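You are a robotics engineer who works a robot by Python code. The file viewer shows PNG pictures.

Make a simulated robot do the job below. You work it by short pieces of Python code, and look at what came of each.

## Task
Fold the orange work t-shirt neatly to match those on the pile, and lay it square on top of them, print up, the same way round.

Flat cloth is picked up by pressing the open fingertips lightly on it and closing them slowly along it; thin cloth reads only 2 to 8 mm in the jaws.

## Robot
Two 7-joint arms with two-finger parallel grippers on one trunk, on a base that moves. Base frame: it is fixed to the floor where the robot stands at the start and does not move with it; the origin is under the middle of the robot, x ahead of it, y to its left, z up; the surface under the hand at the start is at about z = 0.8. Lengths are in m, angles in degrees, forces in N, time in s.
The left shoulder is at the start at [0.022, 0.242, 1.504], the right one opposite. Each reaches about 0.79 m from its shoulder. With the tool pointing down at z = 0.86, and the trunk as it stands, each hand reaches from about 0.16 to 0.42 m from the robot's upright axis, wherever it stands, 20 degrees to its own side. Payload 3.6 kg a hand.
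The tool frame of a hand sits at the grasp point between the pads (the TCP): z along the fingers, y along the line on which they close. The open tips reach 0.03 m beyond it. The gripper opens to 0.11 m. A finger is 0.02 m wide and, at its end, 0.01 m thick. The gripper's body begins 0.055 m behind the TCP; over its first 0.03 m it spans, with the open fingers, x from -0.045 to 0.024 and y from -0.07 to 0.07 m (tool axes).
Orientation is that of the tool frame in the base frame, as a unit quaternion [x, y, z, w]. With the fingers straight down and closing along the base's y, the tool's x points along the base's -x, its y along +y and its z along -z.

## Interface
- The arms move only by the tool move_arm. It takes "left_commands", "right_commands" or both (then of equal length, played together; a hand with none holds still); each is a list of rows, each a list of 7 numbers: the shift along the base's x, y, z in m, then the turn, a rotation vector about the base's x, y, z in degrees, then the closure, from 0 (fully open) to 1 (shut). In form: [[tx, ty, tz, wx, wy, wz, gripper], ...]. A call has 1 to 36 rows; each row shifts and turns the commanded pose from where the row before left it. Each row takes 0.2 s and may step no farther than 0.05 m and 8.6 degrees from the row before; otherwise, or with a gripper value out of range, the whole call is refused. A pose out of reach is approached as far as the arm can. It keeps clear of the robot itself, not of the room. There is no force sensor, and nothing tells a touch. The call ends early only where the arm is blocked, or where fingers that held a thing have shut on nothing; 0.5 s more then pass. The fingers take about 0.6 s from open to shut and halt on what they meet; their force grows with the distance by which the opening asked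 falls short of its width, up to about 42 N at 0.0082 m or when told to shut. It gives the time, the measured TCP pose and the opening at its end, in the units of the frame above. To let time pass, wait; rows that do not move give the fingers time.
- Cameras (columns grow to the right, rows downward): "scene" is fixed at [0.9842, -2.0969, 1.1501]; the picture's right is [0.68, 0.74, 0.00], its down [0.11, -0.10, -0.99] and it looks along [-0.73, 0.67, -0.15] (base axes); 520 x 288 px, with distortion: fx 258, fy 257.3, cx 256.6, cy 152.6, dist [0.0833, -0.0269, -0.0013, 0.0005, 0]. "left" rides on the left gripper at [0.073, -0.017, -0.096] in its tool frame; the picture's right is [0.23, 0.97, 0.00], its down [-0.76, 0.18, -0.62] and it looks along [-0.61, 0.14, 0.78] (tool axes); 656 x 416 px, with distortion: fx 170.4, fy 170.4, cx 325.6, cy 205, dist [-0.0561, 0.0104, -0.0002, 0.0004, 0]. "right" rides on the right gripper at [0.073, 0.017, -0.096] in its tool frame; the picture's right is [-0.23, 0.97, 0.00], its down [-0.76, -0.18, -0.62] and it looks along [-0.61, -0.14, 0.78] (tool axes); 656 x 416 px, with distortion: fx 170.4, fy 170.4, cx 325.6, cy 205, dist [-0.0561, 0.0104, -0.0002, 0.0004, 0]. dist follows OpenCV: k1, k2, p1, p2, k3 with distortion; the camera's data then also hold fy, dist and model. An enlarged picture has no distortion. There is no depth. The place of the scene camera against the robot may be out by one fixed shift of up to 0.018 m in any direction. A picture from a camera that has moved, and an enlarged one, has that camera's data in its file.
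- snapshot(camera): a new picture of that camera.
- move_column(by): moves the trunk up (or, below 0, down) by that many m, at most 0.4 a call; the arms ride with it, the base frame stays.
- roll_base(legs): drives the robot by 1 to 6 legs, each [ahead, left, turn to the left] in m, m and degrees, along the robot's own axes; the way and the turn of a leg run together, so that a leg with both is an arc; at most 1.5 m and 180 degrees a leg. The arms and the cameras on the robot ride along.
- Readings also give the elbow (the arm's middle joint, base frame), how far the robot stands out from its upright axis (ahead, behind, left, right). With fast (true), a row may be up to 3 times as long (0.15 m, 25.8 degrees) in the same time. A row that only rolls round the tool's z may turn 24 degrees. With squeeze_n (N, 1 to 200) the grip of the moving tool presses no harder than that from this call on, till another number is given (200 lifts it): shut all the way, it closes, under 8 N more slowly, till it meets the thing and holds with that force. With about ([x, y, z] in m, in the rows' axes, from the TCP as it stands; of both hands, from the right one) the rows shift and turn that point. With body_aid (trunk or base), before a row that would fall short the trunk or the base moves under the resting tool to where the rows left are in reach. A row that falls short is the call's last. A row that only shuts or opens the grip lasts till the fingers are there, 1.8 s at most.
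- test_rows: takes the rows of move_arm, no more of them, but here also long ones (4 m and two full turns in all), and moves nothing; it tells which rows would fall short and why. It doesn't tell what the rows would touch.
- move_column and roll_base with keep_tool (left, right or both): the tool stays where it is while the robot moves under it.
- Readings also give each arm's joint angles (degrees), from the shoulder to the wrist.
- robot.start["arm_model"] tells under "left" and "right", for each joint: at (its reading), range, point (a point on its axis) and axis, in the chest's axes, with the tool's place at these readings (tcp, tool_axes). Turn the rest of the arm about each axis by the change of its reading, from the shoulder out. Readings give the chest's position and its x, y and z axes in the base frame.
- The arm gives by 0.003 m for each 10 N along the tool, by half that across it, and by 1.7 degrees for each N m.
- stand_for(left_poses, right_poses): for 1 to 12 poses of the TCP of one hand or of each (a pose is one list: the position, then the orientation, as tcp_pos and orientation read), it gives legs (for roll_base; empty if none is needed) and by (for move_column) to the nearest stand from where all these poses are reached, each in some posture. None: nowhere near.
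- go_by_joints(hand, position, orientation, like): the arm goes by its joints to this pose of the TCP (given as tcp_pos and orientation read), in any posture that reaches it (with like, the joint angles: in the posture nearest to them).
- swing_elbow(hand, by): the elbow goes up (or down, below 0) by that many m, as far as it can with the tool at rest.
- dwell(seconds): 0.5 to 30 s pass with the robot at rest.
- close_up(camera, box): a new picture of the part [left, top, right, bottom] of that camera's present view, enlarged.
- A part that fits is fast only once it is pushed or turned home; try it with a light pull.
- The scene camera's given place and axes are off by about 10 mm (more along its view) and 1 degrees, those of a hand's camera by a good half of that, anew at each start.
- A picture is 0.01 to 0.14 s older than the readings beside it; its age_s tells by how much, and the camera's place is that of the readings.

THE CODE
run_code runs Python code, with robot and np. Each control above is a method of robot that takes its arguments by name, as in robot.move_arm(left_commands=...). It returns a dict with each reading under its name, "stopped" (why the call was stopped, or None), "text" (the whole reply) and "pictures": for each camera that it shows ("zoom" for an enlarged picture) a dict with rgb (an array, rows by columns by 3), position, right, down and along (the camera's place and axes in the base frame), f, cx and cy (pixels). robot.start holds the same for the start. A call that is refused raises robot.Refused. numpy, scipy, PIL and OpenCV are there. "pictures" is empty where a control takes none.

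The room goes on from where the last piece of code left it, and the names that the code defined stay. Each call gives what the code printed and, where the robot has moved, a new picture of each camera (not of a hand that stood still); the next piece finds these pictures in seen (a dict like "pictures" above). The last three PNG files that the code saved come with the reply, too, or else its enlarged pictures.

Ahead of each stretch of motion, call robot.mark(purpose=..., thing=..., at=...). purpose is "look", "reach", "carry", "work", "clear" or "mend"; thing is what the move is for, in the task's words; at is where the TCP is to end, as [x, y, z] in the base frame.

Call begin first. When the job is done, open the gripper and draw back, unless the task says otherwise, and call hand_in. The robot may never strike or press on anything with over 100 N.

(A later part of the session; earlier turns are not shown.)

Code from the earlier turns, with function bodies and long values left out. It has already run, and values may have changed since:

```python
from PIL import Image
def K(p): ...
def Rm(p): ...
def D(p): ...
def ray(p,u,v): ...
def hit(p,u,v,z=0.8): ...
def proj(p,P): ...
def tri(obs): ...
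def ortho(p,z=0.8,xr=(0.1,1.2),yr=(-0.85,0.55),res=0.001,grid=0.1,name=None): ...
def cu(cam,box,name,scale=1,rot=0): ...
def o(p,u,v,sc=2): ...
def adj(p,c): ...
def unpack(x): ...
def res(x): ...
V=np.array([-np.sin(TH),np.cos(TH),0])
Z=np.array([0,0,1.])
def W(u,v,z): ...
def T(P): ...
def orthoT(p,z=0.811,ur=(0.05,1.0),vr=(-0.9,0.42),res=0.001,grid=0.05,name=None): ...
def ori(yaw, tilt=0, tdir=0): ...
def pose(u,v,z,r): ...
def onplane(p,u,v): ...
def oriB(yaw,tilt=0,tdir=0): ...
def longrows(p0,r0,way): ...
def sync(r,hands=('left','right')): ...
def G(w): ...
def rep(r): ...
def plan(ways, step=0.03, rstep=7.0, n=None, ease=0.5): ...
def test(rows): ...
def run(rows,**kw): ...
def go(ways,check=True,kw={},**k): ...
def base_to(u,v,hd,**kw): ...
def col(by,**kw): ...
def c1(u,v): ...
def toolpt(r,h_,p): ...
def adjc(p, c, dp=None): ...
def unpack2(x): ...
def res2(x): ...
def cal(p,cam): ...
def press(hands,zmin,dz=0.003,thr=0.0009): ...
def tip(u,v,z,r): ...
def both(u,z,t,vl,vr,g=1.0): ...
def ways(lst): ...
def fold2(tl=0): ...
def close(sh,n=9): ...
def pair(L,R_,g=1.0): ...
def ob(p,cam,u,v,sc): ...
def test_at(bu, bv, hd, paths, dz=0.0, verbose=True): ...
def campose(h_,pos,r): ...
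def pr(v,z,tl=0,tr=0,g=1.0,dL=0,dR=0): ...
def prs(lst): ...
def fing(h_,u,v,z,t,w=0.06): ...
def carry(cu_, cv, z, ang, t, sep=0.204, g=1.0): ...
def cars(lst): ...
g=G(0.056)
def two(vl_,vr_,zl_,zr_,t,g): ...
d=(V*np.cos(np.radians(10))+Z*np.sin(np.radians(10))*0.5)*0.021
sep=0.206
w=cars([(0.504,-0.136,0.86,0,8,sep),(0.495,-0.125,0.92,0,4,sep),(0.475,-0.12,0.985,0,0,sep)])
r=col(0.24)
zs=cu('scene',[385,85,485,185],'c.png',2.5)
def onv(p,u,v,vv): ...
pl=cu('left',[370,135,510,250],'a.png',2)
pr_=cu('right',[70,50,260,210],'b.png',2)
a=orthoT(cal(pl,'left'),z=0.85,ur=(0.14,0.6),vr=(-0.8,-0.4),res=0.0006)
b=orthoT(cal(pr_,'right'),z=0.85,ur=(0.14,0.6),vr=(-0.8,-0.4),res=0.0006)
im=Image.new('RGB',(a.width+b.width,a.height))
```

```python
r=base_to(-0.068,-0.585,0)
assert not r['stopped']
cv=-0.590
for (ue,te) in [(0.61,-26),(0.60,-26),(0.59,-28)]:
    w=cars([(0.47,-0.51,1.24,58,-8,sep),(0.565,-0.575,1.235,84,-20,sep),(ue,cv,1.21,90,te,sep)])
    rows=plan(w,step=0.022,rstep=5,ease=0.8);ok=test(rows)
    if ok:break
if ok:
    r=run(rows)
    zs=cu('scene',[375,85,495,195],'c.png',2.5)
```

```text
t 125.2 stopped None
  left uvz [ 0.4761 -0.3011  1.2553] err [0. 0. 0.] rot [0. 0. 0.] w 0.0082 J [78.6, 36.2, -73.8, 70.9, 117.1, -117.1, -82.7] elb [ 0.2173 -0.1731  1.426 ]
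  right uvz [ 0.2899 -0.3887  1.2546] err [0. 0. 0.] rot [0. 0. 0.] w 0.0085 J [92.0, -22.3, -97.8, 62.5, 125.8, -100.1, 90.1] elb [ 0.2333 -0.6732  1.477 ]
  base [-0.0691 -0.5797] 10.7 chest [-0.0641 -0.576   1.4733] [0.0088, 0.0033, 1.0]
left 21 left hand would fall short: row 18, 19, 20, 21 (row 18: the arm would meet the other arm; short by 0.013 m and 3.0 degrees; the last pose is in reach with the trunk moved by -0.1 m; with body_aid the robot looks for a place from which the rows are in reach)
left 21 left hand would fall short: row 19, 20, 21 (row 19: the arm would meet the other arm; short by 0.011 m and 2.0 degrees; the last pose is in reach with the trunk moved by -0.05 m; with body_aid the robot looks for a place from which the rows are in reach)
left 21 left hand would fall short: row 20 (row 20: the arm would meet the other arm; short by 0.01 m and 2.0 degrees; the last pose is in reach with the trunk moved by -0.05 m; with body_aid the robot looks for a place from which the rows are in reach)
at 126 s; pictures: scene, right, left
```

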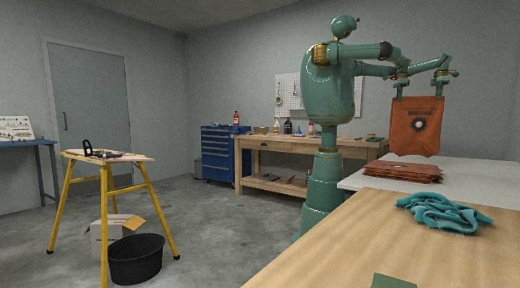

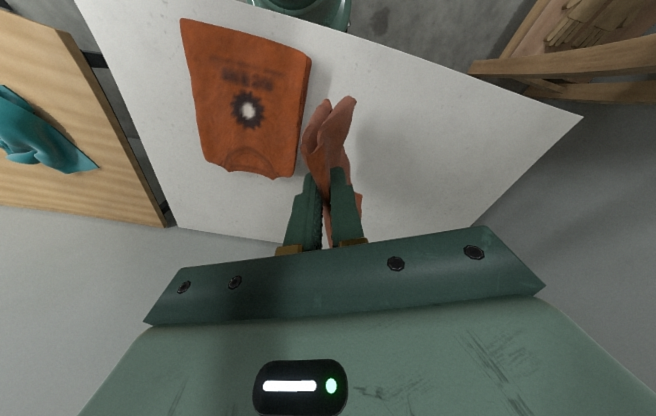

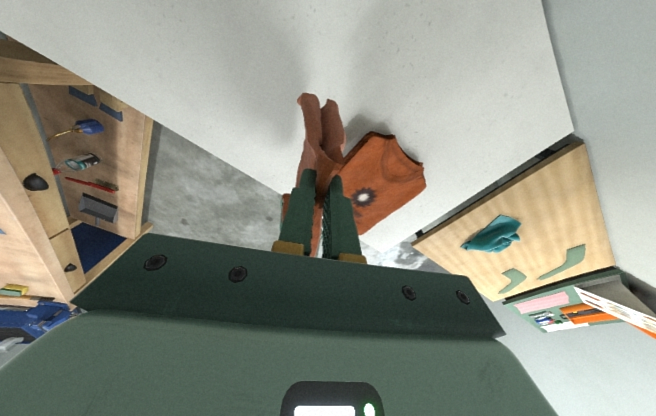

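```python
def test(rows):
    n=len(next(iter(rows.values())));assert n<=36
    t=robot.test_rows(**{h_+'_commands':rw for h_,rw in rows.items()})['text'];print(n,t[:400]);return 'short' not in t
for (ue,te) in [(0.61,-26),(0.60,-26),(0.59,-28)]:
    w=cars([(0.47,-0.51,1.24,58,-8,sep),(0.565,-0.575,1.235,84,-20,sep),(ue,cv,1.21,90,te,sep)])
    rows=plan(w,step=0.022,rstep=5,ease=0.8);ok=test(rows)
    if ok:break
if ok:
    r=run(rows)
    zs=cu('scene',[375,85,495,195],'c.png',2.5)
```

```text
21 every row is in reach
t 132.8 stopped None
  left uvz [ 0.5964 -0.4892  1.2373] err [-0.4604 -2.1963  0.3362] rot [-0.1 -0.  -0.1] w 0.0078 J [80.4, 3.9, -80.1, 41.0, 83.1, -80.0, -27.7] elb [ 0.2636 -0.3422  1.4242]
  right uvz [ 0.5968 -0.6946  1.2372] err [-0.0413 -1.6472  0.2362] rot [ 0.2  0.3 -0.1] w 0.0082 J [80.6, 9.6, -81.3, 46.2, 85.0, -80.2, -27.4] elb [ 0.265  -0.8427  1.4241]
  base [-0.069  -0.5799] 10.7 chest [-0.0639 -0.5785  1.4733] [0.0092, 0.0017, 1.0]
at 133 s; pictures: scene, right, left, c.png
```

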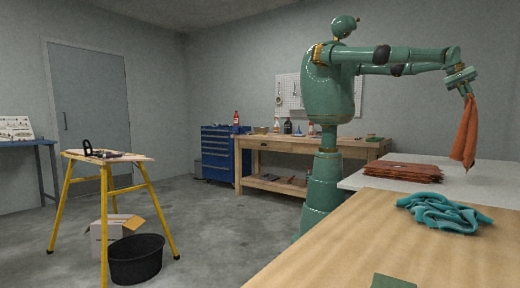

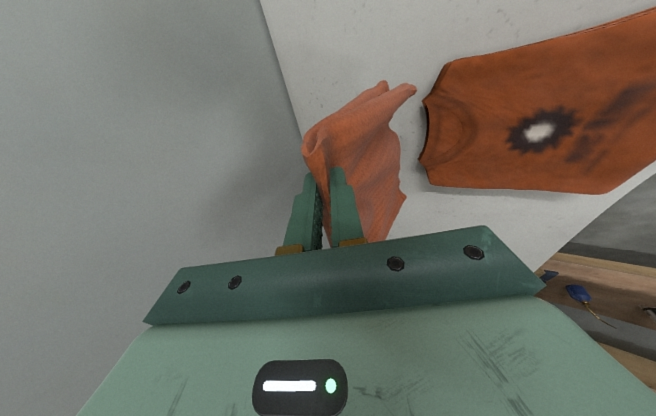

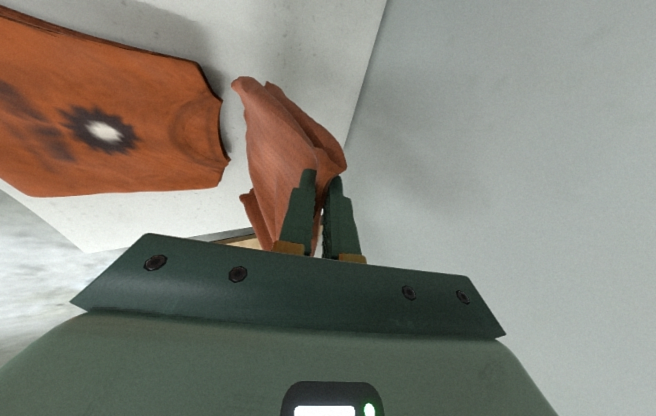

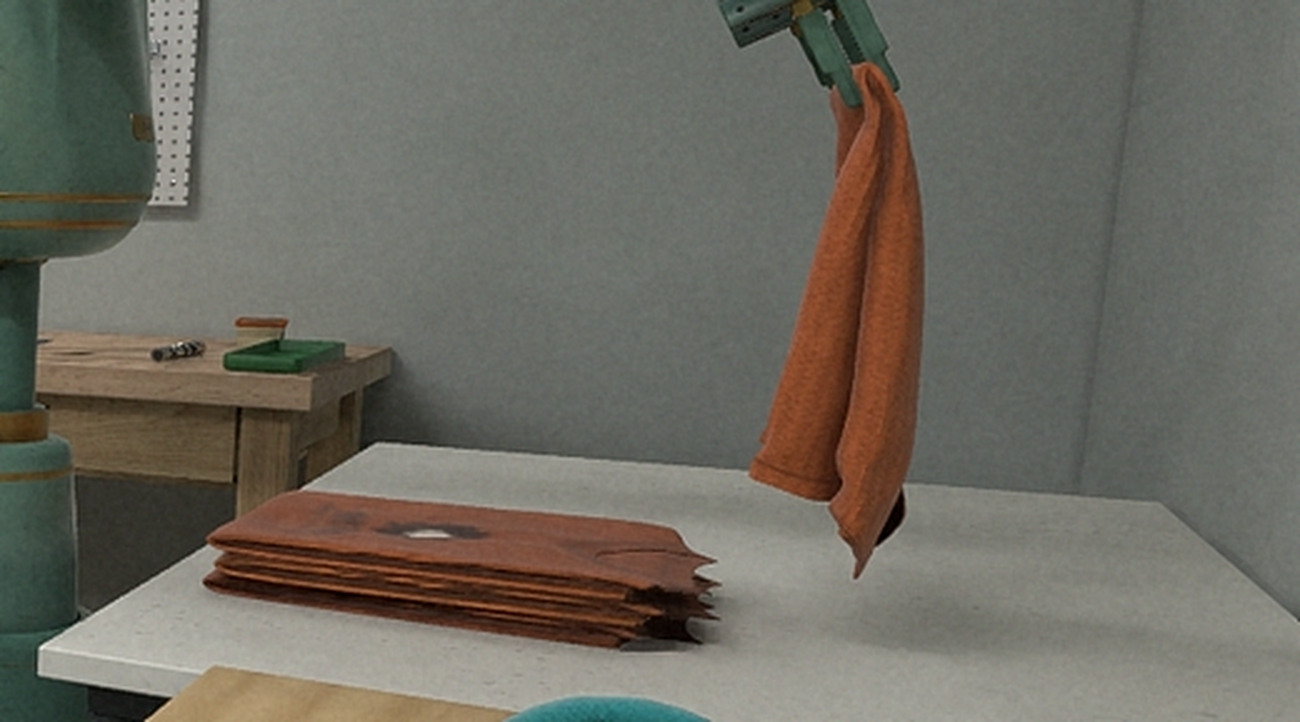

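```python
w=cars([(0.59,cv,1.158,90,-26,sep),(0.52,cv,1.122,90,-26,sep),(0.42,cv,1.055,90,-28,sep)])
r=go(w,step=0.02,ease=0.4)
zs=cu('scene',[365,105,485,195],'c.png',2.5);cu('left',[100,0,460,260],'a.png',1.5);cu('right',[200,0,560,260],'b.png',1.5)
```

```text
13 every row is in reach
t 139.2 stopped None
  left uvz [ 0.4058 -0.489   1.0813] err [-0.1208 -1.9871 -0.1884] rot [-0.   0.3 -0.1] w 0.0078 J [63.0, 24.7, -95.7, 93.9, 58.4, -82.5, 16.0] elb [ 0.2148 -0.2318  1.3349]
  right uvz [ 0.4054 -0.6947  1.082 ] err [-0.5608 -1.687   0.5116] rot [ 0.   0.1 -0.1] w 0.0082 J [61.5, 29.9, -93.7, 97.0, 57.1, -81.8, 14.1] elb [ 0.2052 -0.9489  1.3341]
  base [-0.069  -0.5799] 10.7 chest [-0.064  -0.5785  1.4739] [0.0091, 0.0018, 1.0]
at 139 s; pictures: scene, right, left, c.png, a.png, b.png
```

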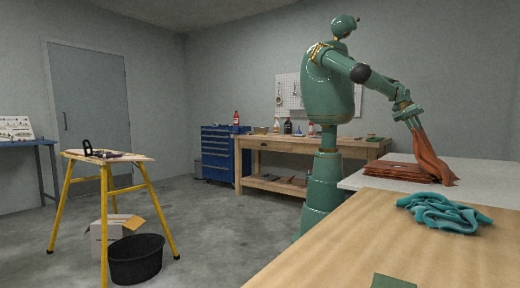

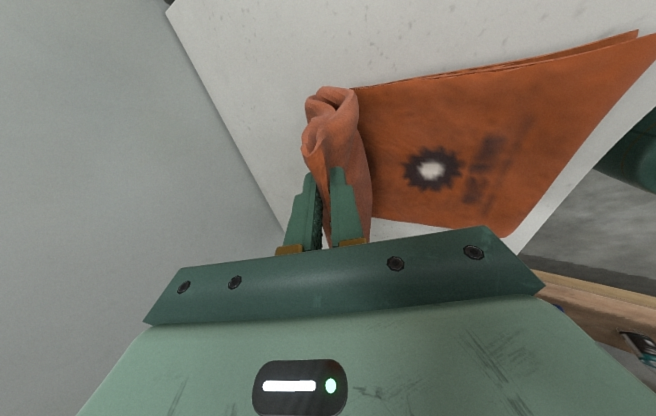

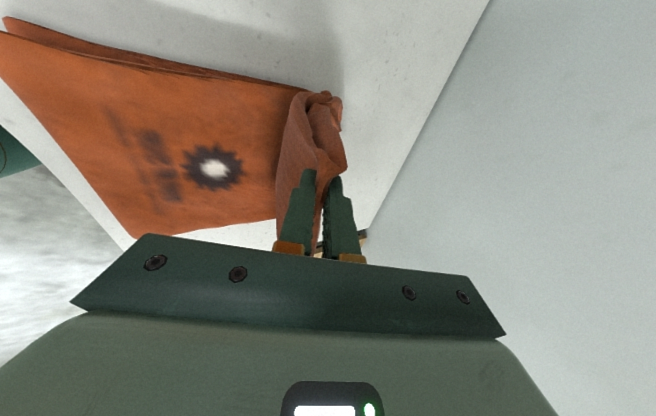

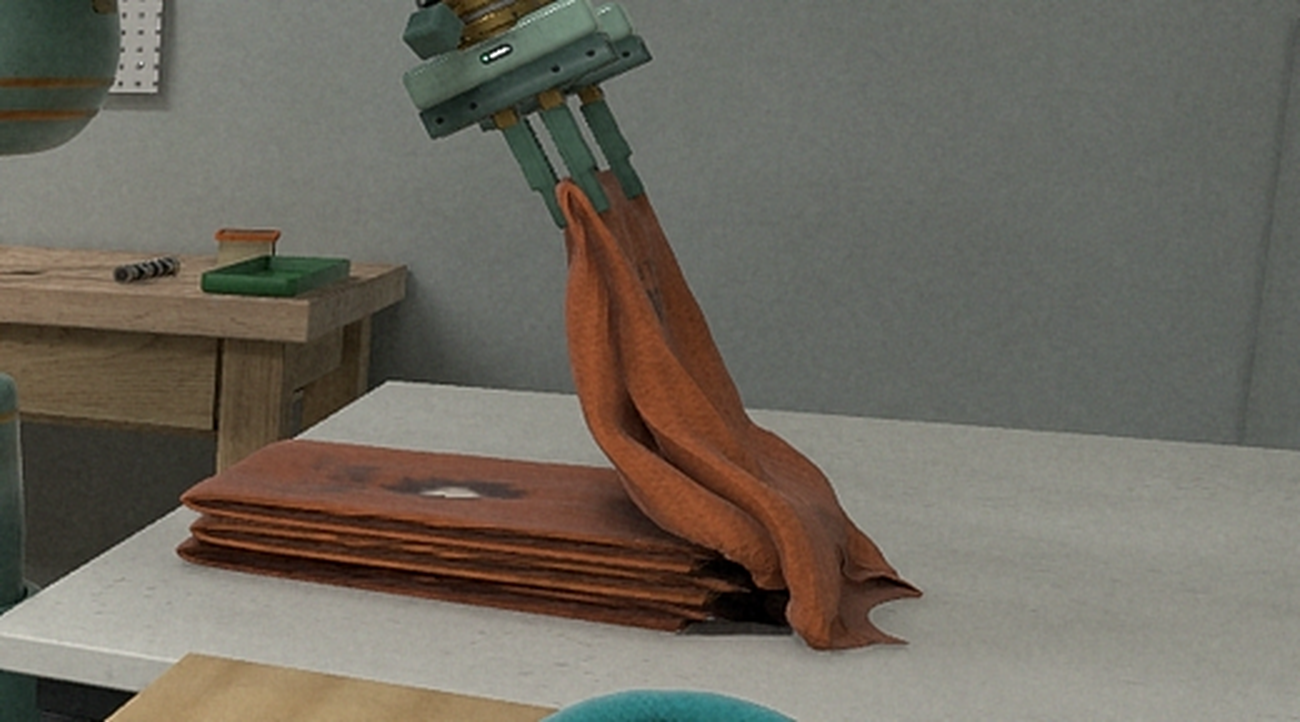

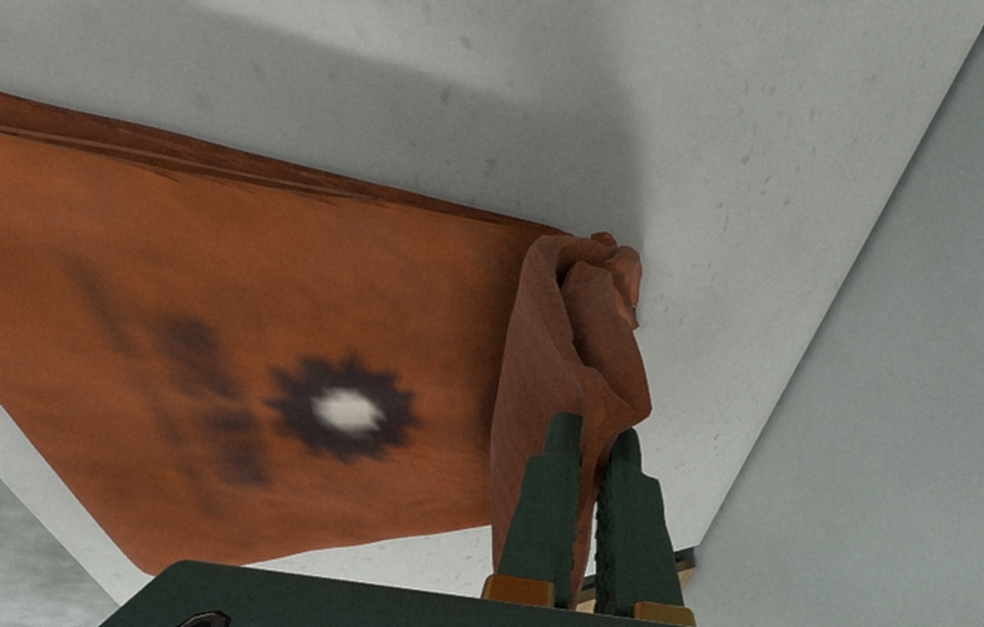

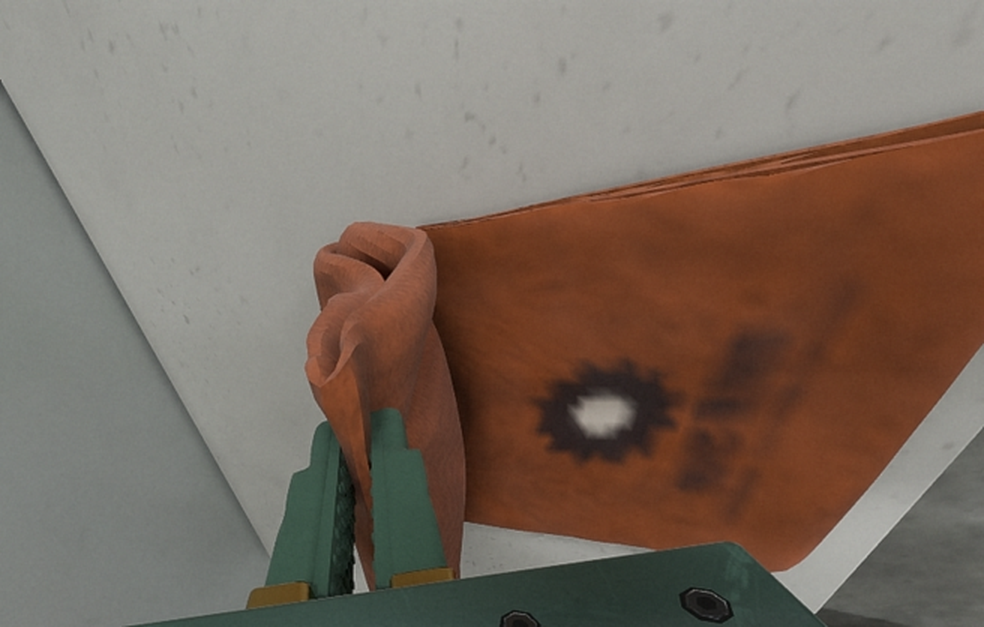

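```python
w=cars([(0.32,cv,0.975,90,-33,sep),(0.228,cv,0.892,90,-40,sep)])
r=go(w,step=0.018,ease=0.6)
zs=cu('scene',[350,130,460,192],'c.png',2.5);zl=cu('left',[150,20,560,270],'a.png',1.5);zr=cu('right',[100,20,510,270],'b.png',1.5)
```

```text
15 every row is in reach
t 142.8 stopped None
  left uvz [ 0.2084 -0.4896  0.9149] err [-0.269  -2.5717 -0.0813] rot [-0.1  0.4 -0.1] w 0.0078 J [33.5, 21.7, -110.9, 92.0, 11.4, -88.3, 49.5] elb [ 0.1086 -0.2455  1.2171]
  right uvz [ 0.2085 -0.6952  0.9163] err [-0.1811 -2.1652  1.3187] rot [0.2 0.2 0.2] w 0.0082 J [31.2, 27.5, -107.8, 95.0, 7.1, -85.5, 47.1] elb [ 0.0972 -0.9388  1.2199]
  base [-0.069  -0.5799] 10.7 chest [-0.0644 -0.5786  1.4736] [0.0088, 0.0016, 1.0]
at 145 s; pictures: scene, right, left, c.png, a.png, b.png
```

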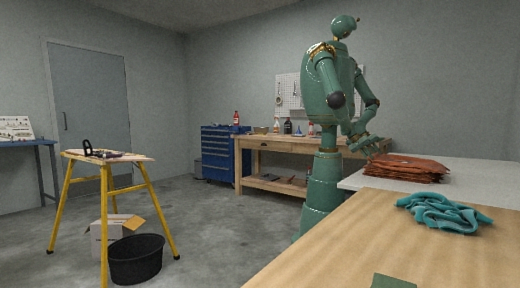

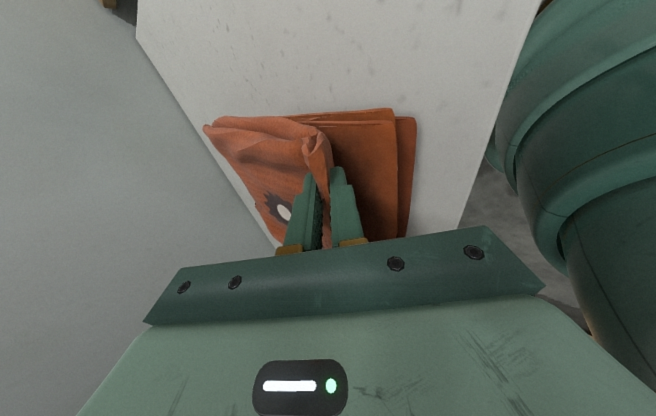

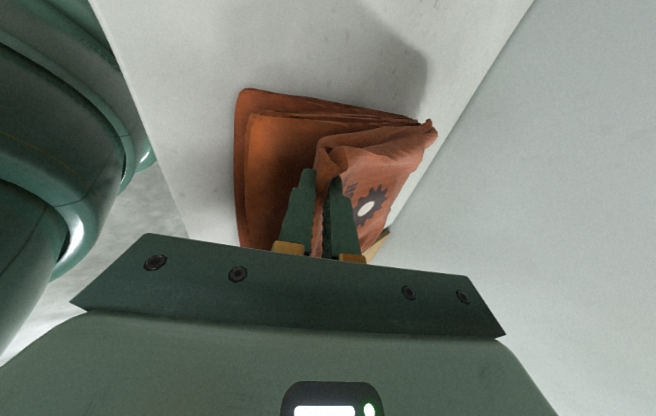

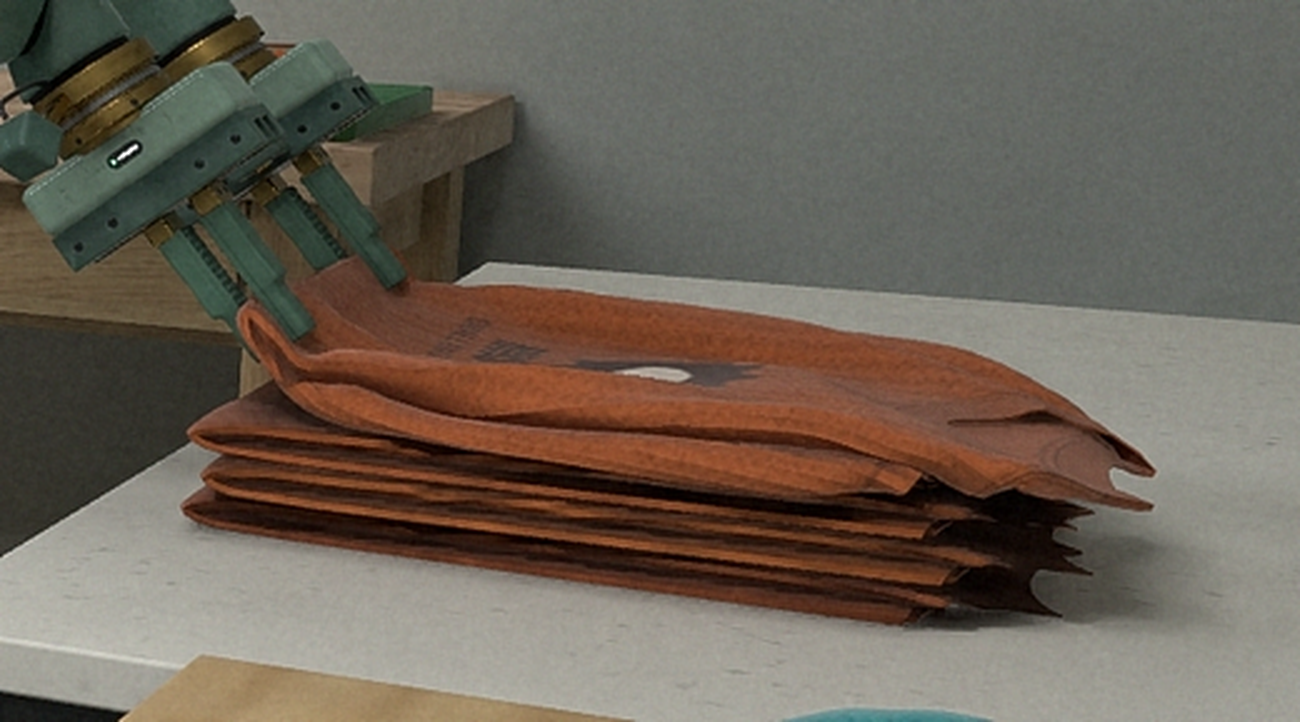

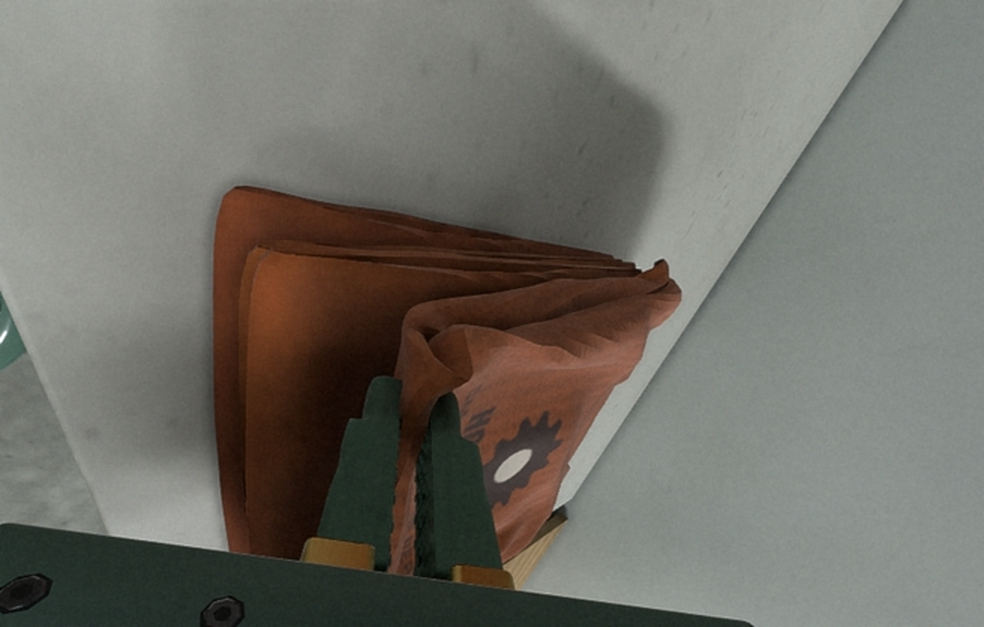

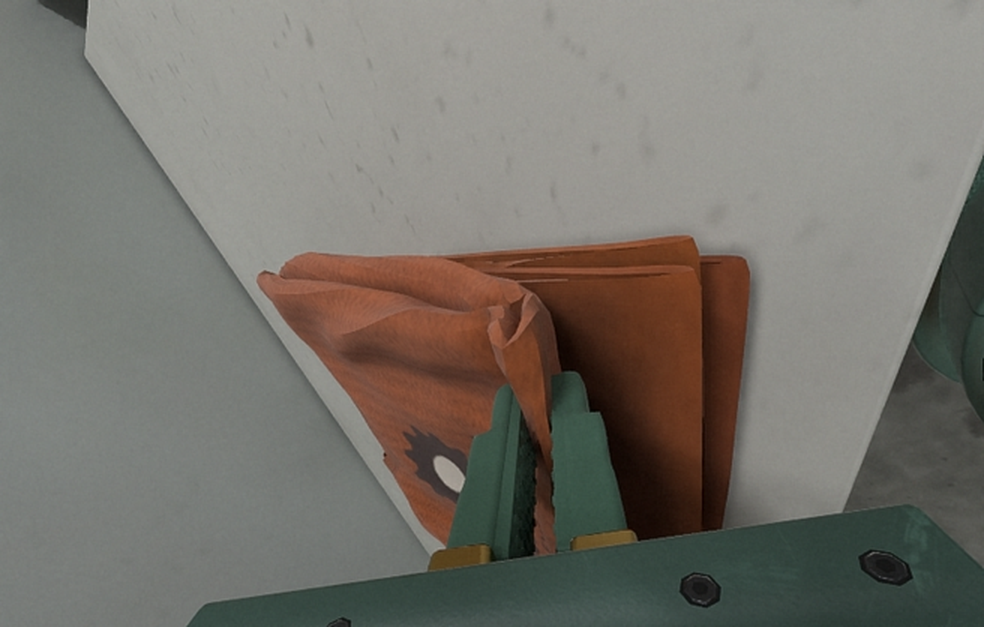

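```python
X,e=tri([ob(zl,'left',513,466,1.5),ob(zr,'right',449,472,1.5),ob(zs,'scene',652,374,2.5)]);print('print',T(X),e)
X,e=tri([ob(zl,'left',513,466,1.5),ob(zr,'right',449,472,1.5)]);print('print LR',T(X),e)
for nm,px,vv in [('my colR',(1151,509),-0.665),('my colL',(1154,470),-0.517),('pile colR',(1070,527),-0.66),('pile colL',(1091,511),-0.512),('pile nose',(188,433),-0.725),('my hem',(910,490),-0.728),('my shR',(985,495),-0.728)]:
    print(nm,T(onv(*ob(zs,'scene',*px,2.5),vv)))
P11=dict(seen)
a=orthoT(cal(P11['left'],'left'),z=0.865,ur=(0.14,0.62),vr=(-0.62,-0.4),res=0.0006,grid=0.02);b=orthoT(cal(P11['right'],'right'),z=0.865,ur=(0.14,0.62),vr=(-0.8,-0.58),res=0.0006,grid=0.02)
im=Image.new('RGB',(a.width+b.width,a.height));im.paste(a,(0,0));im.paste(b,(a.width,0));im.save('c.png')
```

```text
print [ 0.3723 -0.5875  0.8747] [0.0026, 0.0016, 0.0022]
print LR [ 0.374  -0.5876  0.873 ] [0.0016, 0.0016]
my colR [ 0.5733 -0.665   0.8512]
my colL [ 0.5721 -0.517   0.8423]
pile colR [ 0.5455 -0.66    0.8385]
pile colL [ 0.5497 -0.512   0.8186]
pile nose [ 0.1925 -0.725   0.8486]
my hem [ 0.4899 -0.728   0.8599]
my shR [ 0.5166 -0.728   0.8612]
at 145 s; pictures: c.png
```

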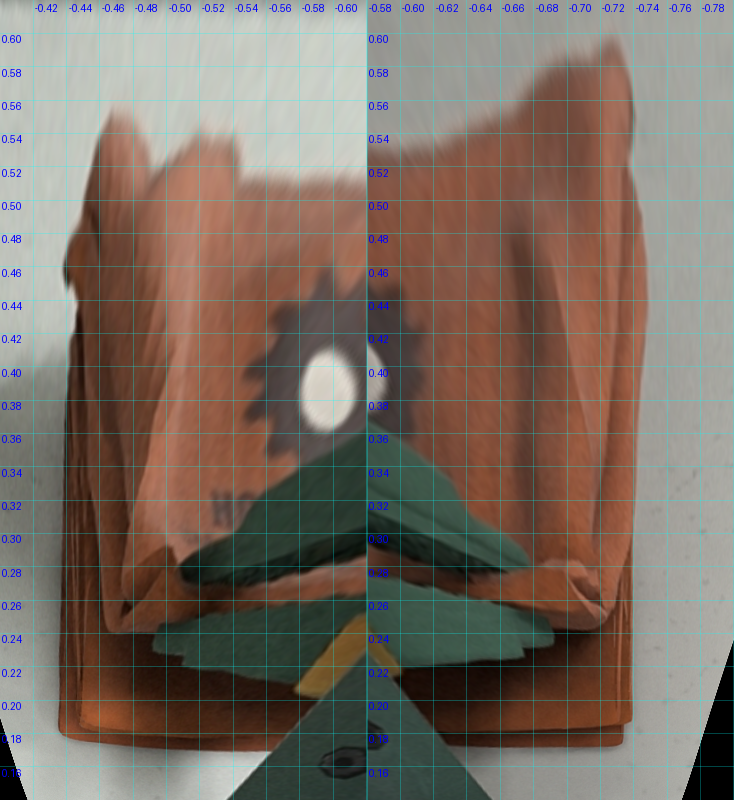

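```python
cv=-0.589
def lowfix(u,z,t,w):
    # tips' centre that keeps the lower finger's pad corner at (u,z)
    return (u+w/2*np.cos(np.radians(t)),cv,z+w/2*np.sin(np.radians(t)),90,-t,sep,G(w))
w1=cars([(0.205,cv,0.871,90,-40,sep)])
u0,z0=0.205-0.004*0.766,0.871-0.004*0.643
w2=cars([lowfix(u0-0.001,z0,40,0.03),lowfix(u0-0.008,z0,38,0.06),lowfix(u0-0.04,z0+0.004,30,0.075),lowfix(u0-0.045,z0+0.06,18,0.075)])
ok=test(plan({h_:w1[h_]+w2[h_] for h_ in w1},step=0.012))
if ok:
    r=go(w1,step=0.008)
    zs=cu('scene',[350,130,460,192],'a.png',2.5)
    robot.mark(purpose='clear',thing='folded orange t-shirt on the pile',at=list(map(float,w2['left'][-1][0])))
    r=go(w2,step=0.011,ease=0.2)
    zs=cu('scene',[350,130,460,192],'c.png',2.5)
```

```text
11 every row is in reach
4 every row is in reach
t 148.7 stopped None
  left uvz [ 0.1858 -0.488   0.8942] err [ 0.051  -1.9509  0.2187] rot [ 0.4  0.1 -0.3] w 0.0078 J [30.0, 20.4, -112.1, 88.1, 7.6, -87.8, 52.1] elb [ 0.0929 -0.2529  1.2049]
  right uvz [ 0.1859 -0.694   0.8958] err [ 0.1651 -1.9558  1.8187] rot [ 0.2 -0.3  0.2] w 0.0082 J [28.4, 25.5, -109.9, 91.0, 3.5, -85.6, 51.0] elb [ 0.0855 -0.9296  1.2089]
  base [-0.069  -0.5799] 10.7 chest [-0.0642 -0.5783  1.4733] [0.009, 0.0017, 1.0]
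9 every row is in reach
t 152.2 stopped None
  left uvz [ 0.183  -0.4877  0.9685] err [-0.3709 -1.7405 -0.0478] rot [ 0.1  0.1 -0.1] w 0.0738 J [40.3, 27.8, -104.3, 109.2, 42.7, -92.8, 37.1] elb [ 0.1325 -0.2155  1.2461]
  right uvz [ 0.1834 -0.6946  0.9683] err [ 0.0905 -2.6226 -0.2478] rot [ 0.1 -0.   0. ] w 0.0741 J [39.0, 33.0, -103.2, 111.7, 40.0, -90.4, 34.9] elb [ 0.1248 -0.9654  1.2521]
  base [-0.069  -0.5799] 10.7 chest [-0.0646 -0.5784  1.473 ] [0.0088, 0.0016, 1.0]
at 152 s; pictures: scene, right, left, a.png, c.png
```

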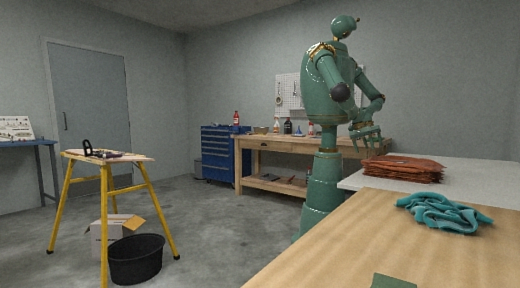

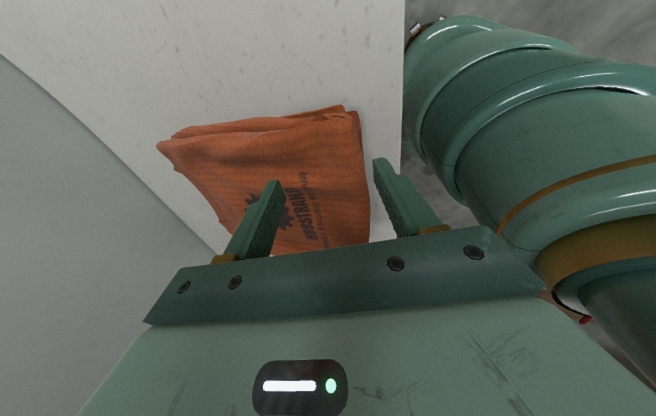

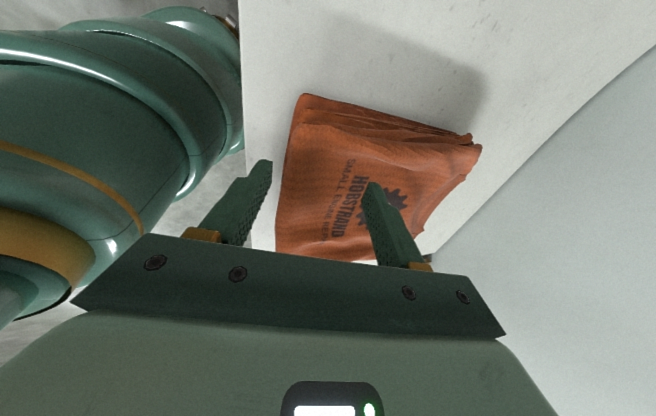

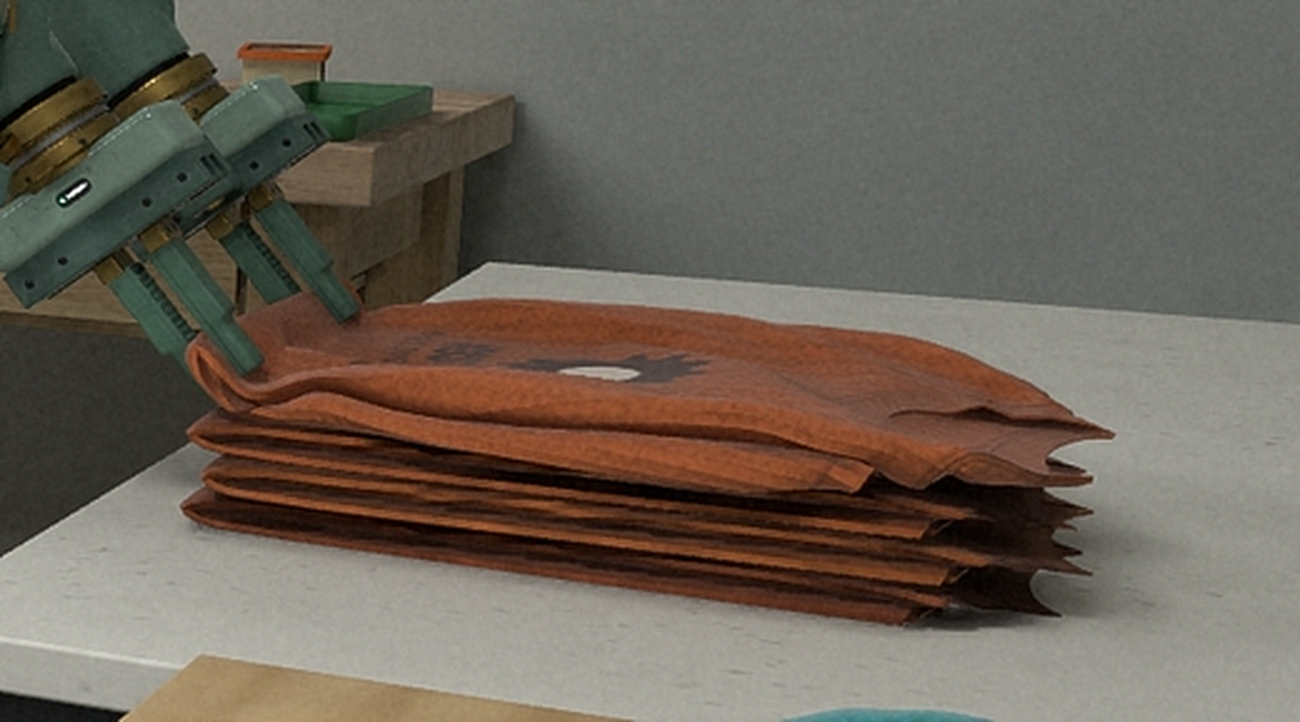

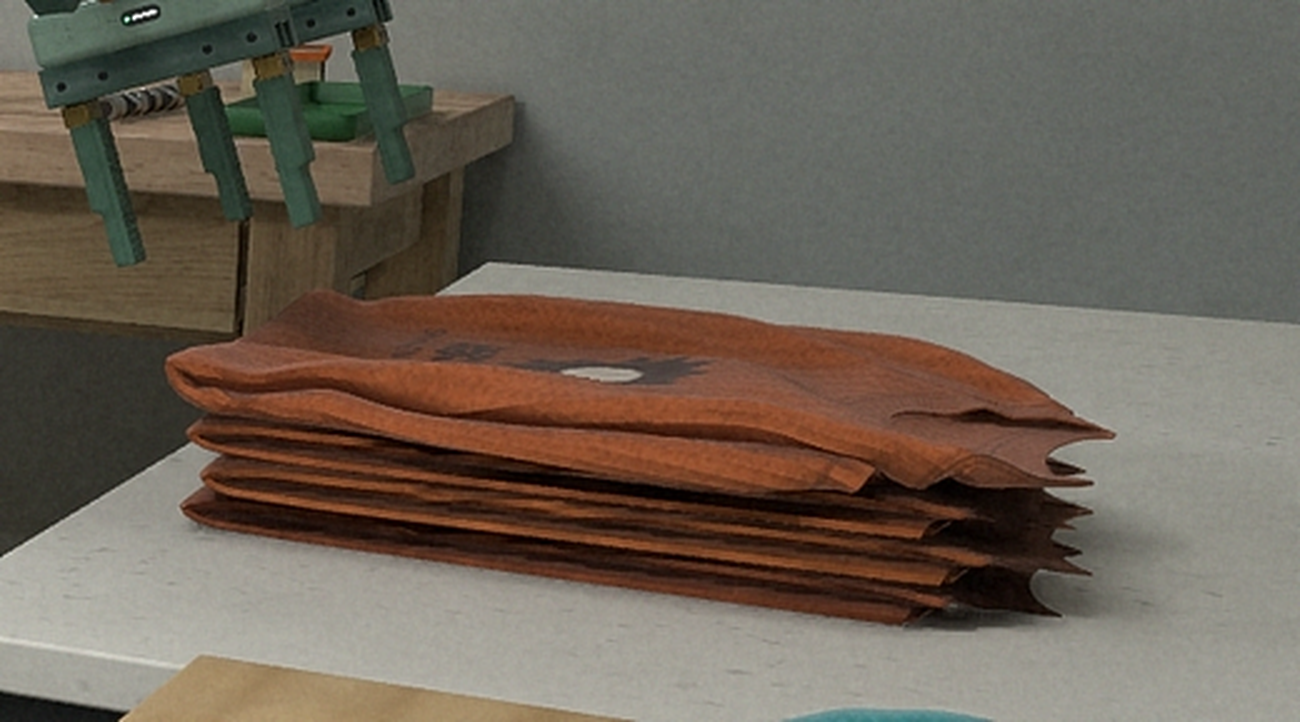

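```python
robot.mark(purpose='reach',thing='side folds of the orange t-shirt on the pile',at=list(map(float,W(0.29,-0.475,0.90))))
g=G(0.06)
w=cars([(0.24,-0.591,0.985,90,-8,0.225,g),(0.30,-0.591,1.01,90,0,0.24,g)])
r=go(w,step=0.025)
zl=cu('left',[180,50,520,270],'a.png',2);zr=cu('right',[130,50,470,270],'b.png',2)
a=orthoT(cal(zl,'left'),z=0.875,ur=(0.14,0.6),vr=(-0.8,-0.4),res=0.0006,grid=0.02);b=orthoT(cal(zr,'right'),z=0.875,ur=(0.14,0.6),vr=(-0.8,-0.4),res=0.0006,grid=0.02)
im=Image.new('RGB',(a.width+b.width,a.height));im.paste(a,(0,0));im.paste(b,(a.width,0));im.save('c.png')
```

```text
6 every row is in reach
t 154.0 stopped None
  left uvz [ 0.3    -0.4731  1.0411] err [ 0.0195 -2.1321  1.1   ] rot [-0.  -0.  -0.1] w 0.0598 J [58.0, 27.6, -93.4, 96.2, 85.3, -90.4, 9.8] elb [ 0.197  -0.2171  1.317 ]
  right uvz [ 0.2998 -0.7132  1.0411] err [-0.2272 -2.2321  1.1   ] rot [ 0.1  0.2 -0.1] w 0.0598 J [57.4, 33.2, -92.7, 99.0, 84.8, -89.0, 7.4] elb [ 0.1879 -0.9648  1.3209]
  base [-0.069  -0.5799] 10.7 chest [-0.065  -0.5784  1.474 ] [0.0084, 0.0016, 1.0]
at 154 s; pictures: scene, right, left, a.png, b.png, c.png
```

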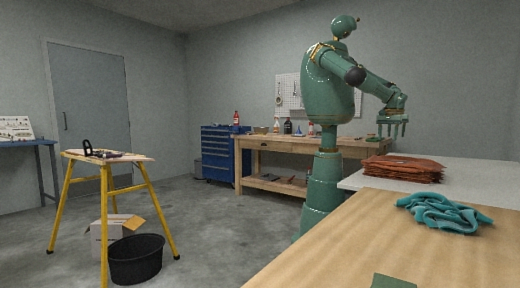

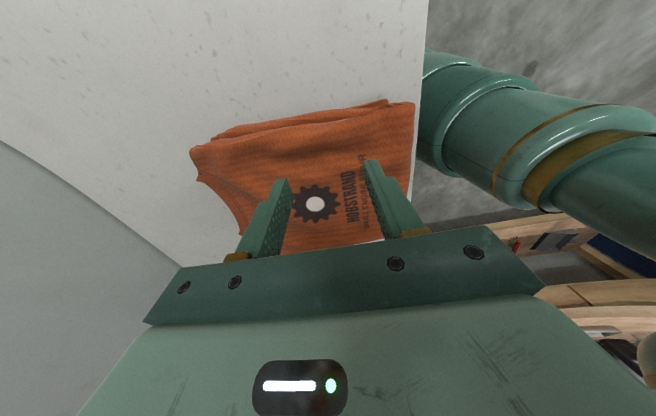

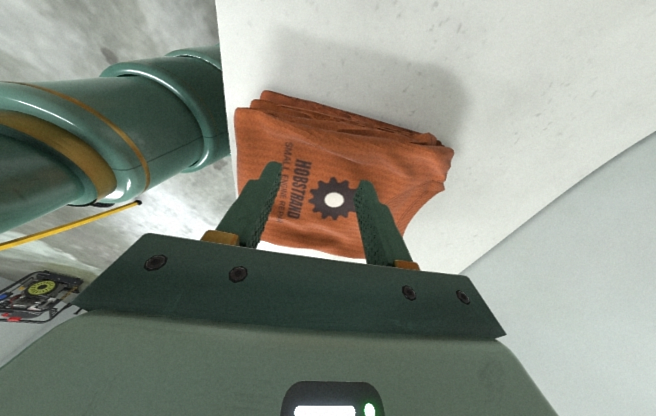

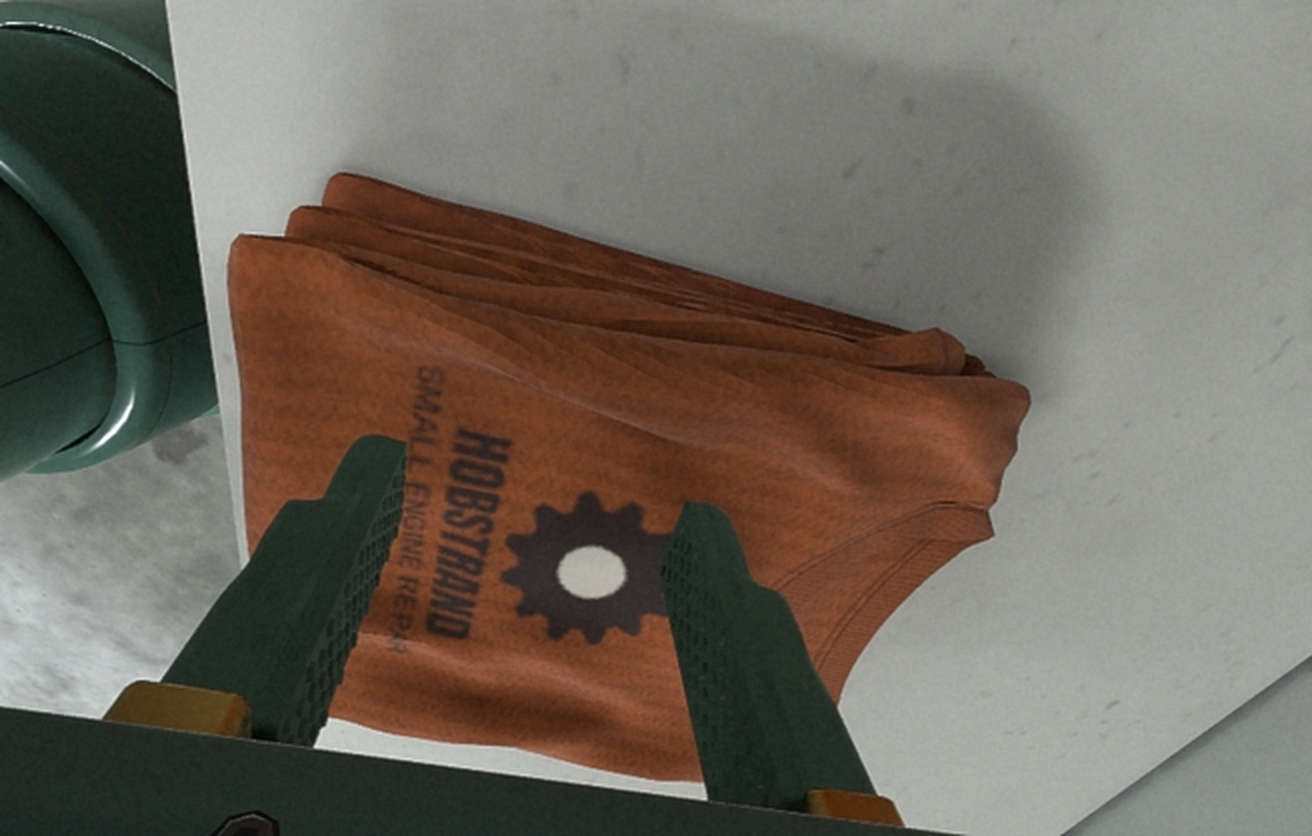

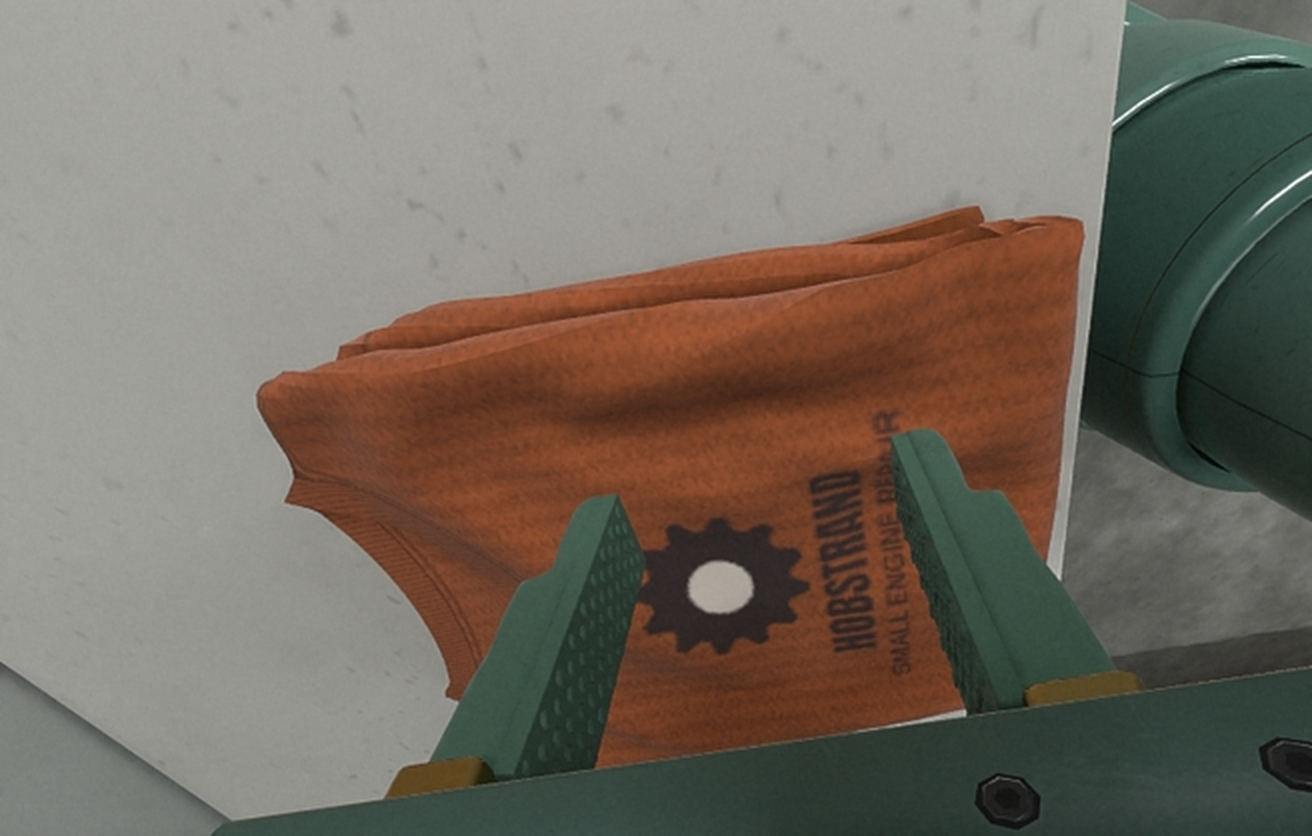

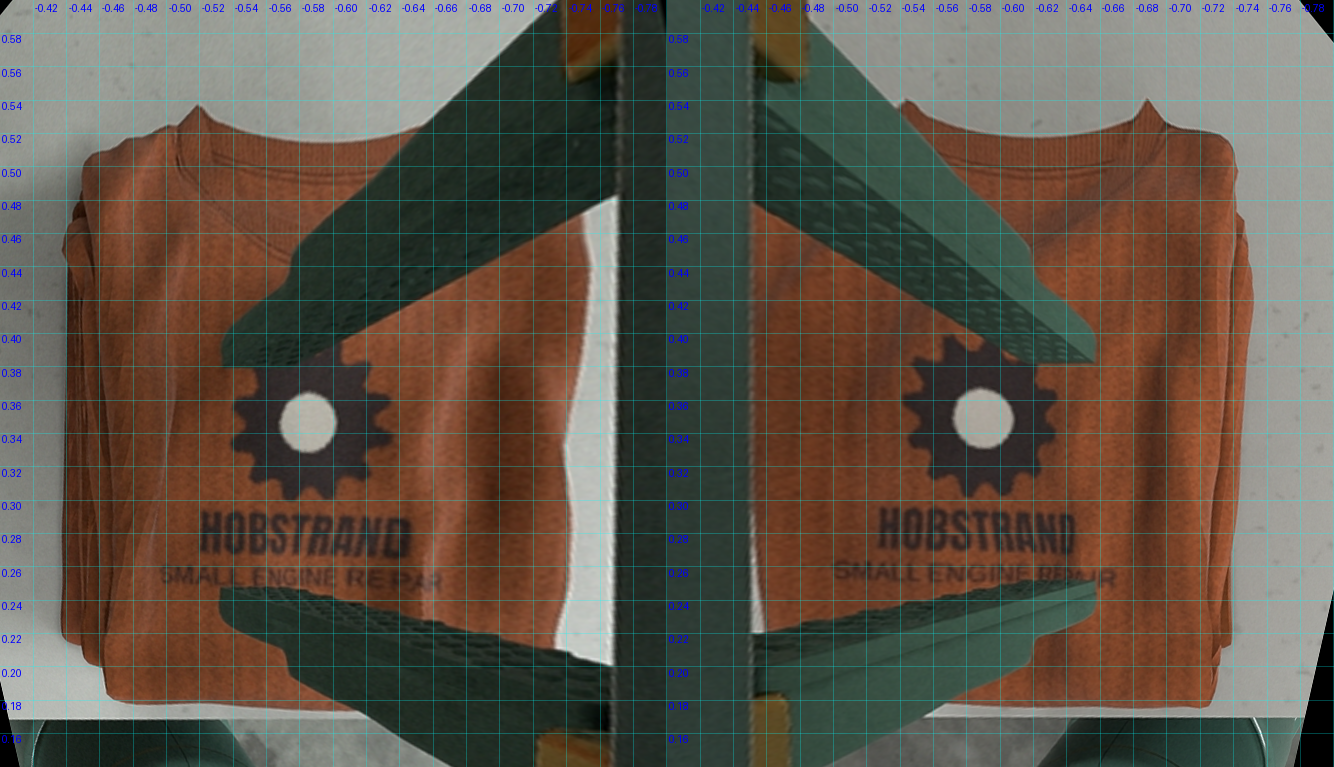

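```python
def pat(u,z,vl_,vr_,w=0.06):
    return {'left':(tip(u,vl_,z,ori(-90)),ori(-90),G(w)),'right':(tip(u,vr_,z,ori(90)),ori(90),G(w))}
def pats(lst):
    b=[pat(*a) for a in lst];return {h_:[x[h_] for x in b] for h_ in('left','right')}
robot.mark(purpose='work',thing='side folds of the orange t-shirt on the pile: pat them flat',at=list(map(float,W(0.285,-0.477,0.901))))
r=go(pats([(0.285,0.915,-0.480,-0.712),(0.285,0.871,-0.477,-0.710)]),step=0.018,ease=0.8)
zs=cu('scene',[350,130,460,192],'a.png',2.5)
r=go(pats([(0.29,0.915,-0.478,-0.711),(0.35,0.935,-0.479,-0.714),(0.415,0.915,-0.480,-0.718)]),step=0.025)
zs=cu('scene',[350,130,460,192],'c.png',2.5)
```

```text
8 every row is in reach
t 156.1 stopped None
  left uvz [ 0.285  -0.479   0.9015] err [ 0.0101 -2.0194  0.5   ] rot [ 0.1  0.1 -0.1] w 0.0598 J [44.2, 17.4, -95.0, 69.9, 70.1, -71.0, -5.3] elb [ 0.1641 -0.2702  1.2511]
  right uvz [ 0.2857 -0.7128  0.9024] err [ 0.722  -2.7884  1.4   ] rot [ 0.1  0.1 -0.1] w 0.0598 J [43.7, 23.4, -93.9, 73.7, 69.8, -69.7, -7.4] elb [ 0.1592 -0.9158  1.2549]
  base [-0.069  -0.5799] 10.7 chest [-0.0646 -0.5785  1.4741] [0.0086, 0.0015, 1.0]
8 every row is in reach
t 159.6 stopped None
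  left uvz [ 0.4149 -0.4817  0.9453] err [-0.1412 -1.7036  0.3   ] rot [-0. -0. -0.] w 0.0598 J [52.8, 2.4, -85.4, 35.3, 84.2, -72.4, -32.2] elb [ 0.2029 -0.3512  1.2838]
  right uvz [ 0.4145 -0.72    0.9454] err [-0.4564 -1.961   0.4   ] rot [ 0.1  0.2 -0.1] w 0.0598 J [52.8, 11.4, -86.4, 44.0, 85.7, -72.2, -31.9] elb [ 0.2046 -0.852   1.285 ]
  base [-0.069  -0.5799] 10.7 chest [-0.0643 -0.5783  1.4738] [0.0088, 0.0017, 1.0]
at 160 s; pictures: scene, right, left, a.png, c.png
```

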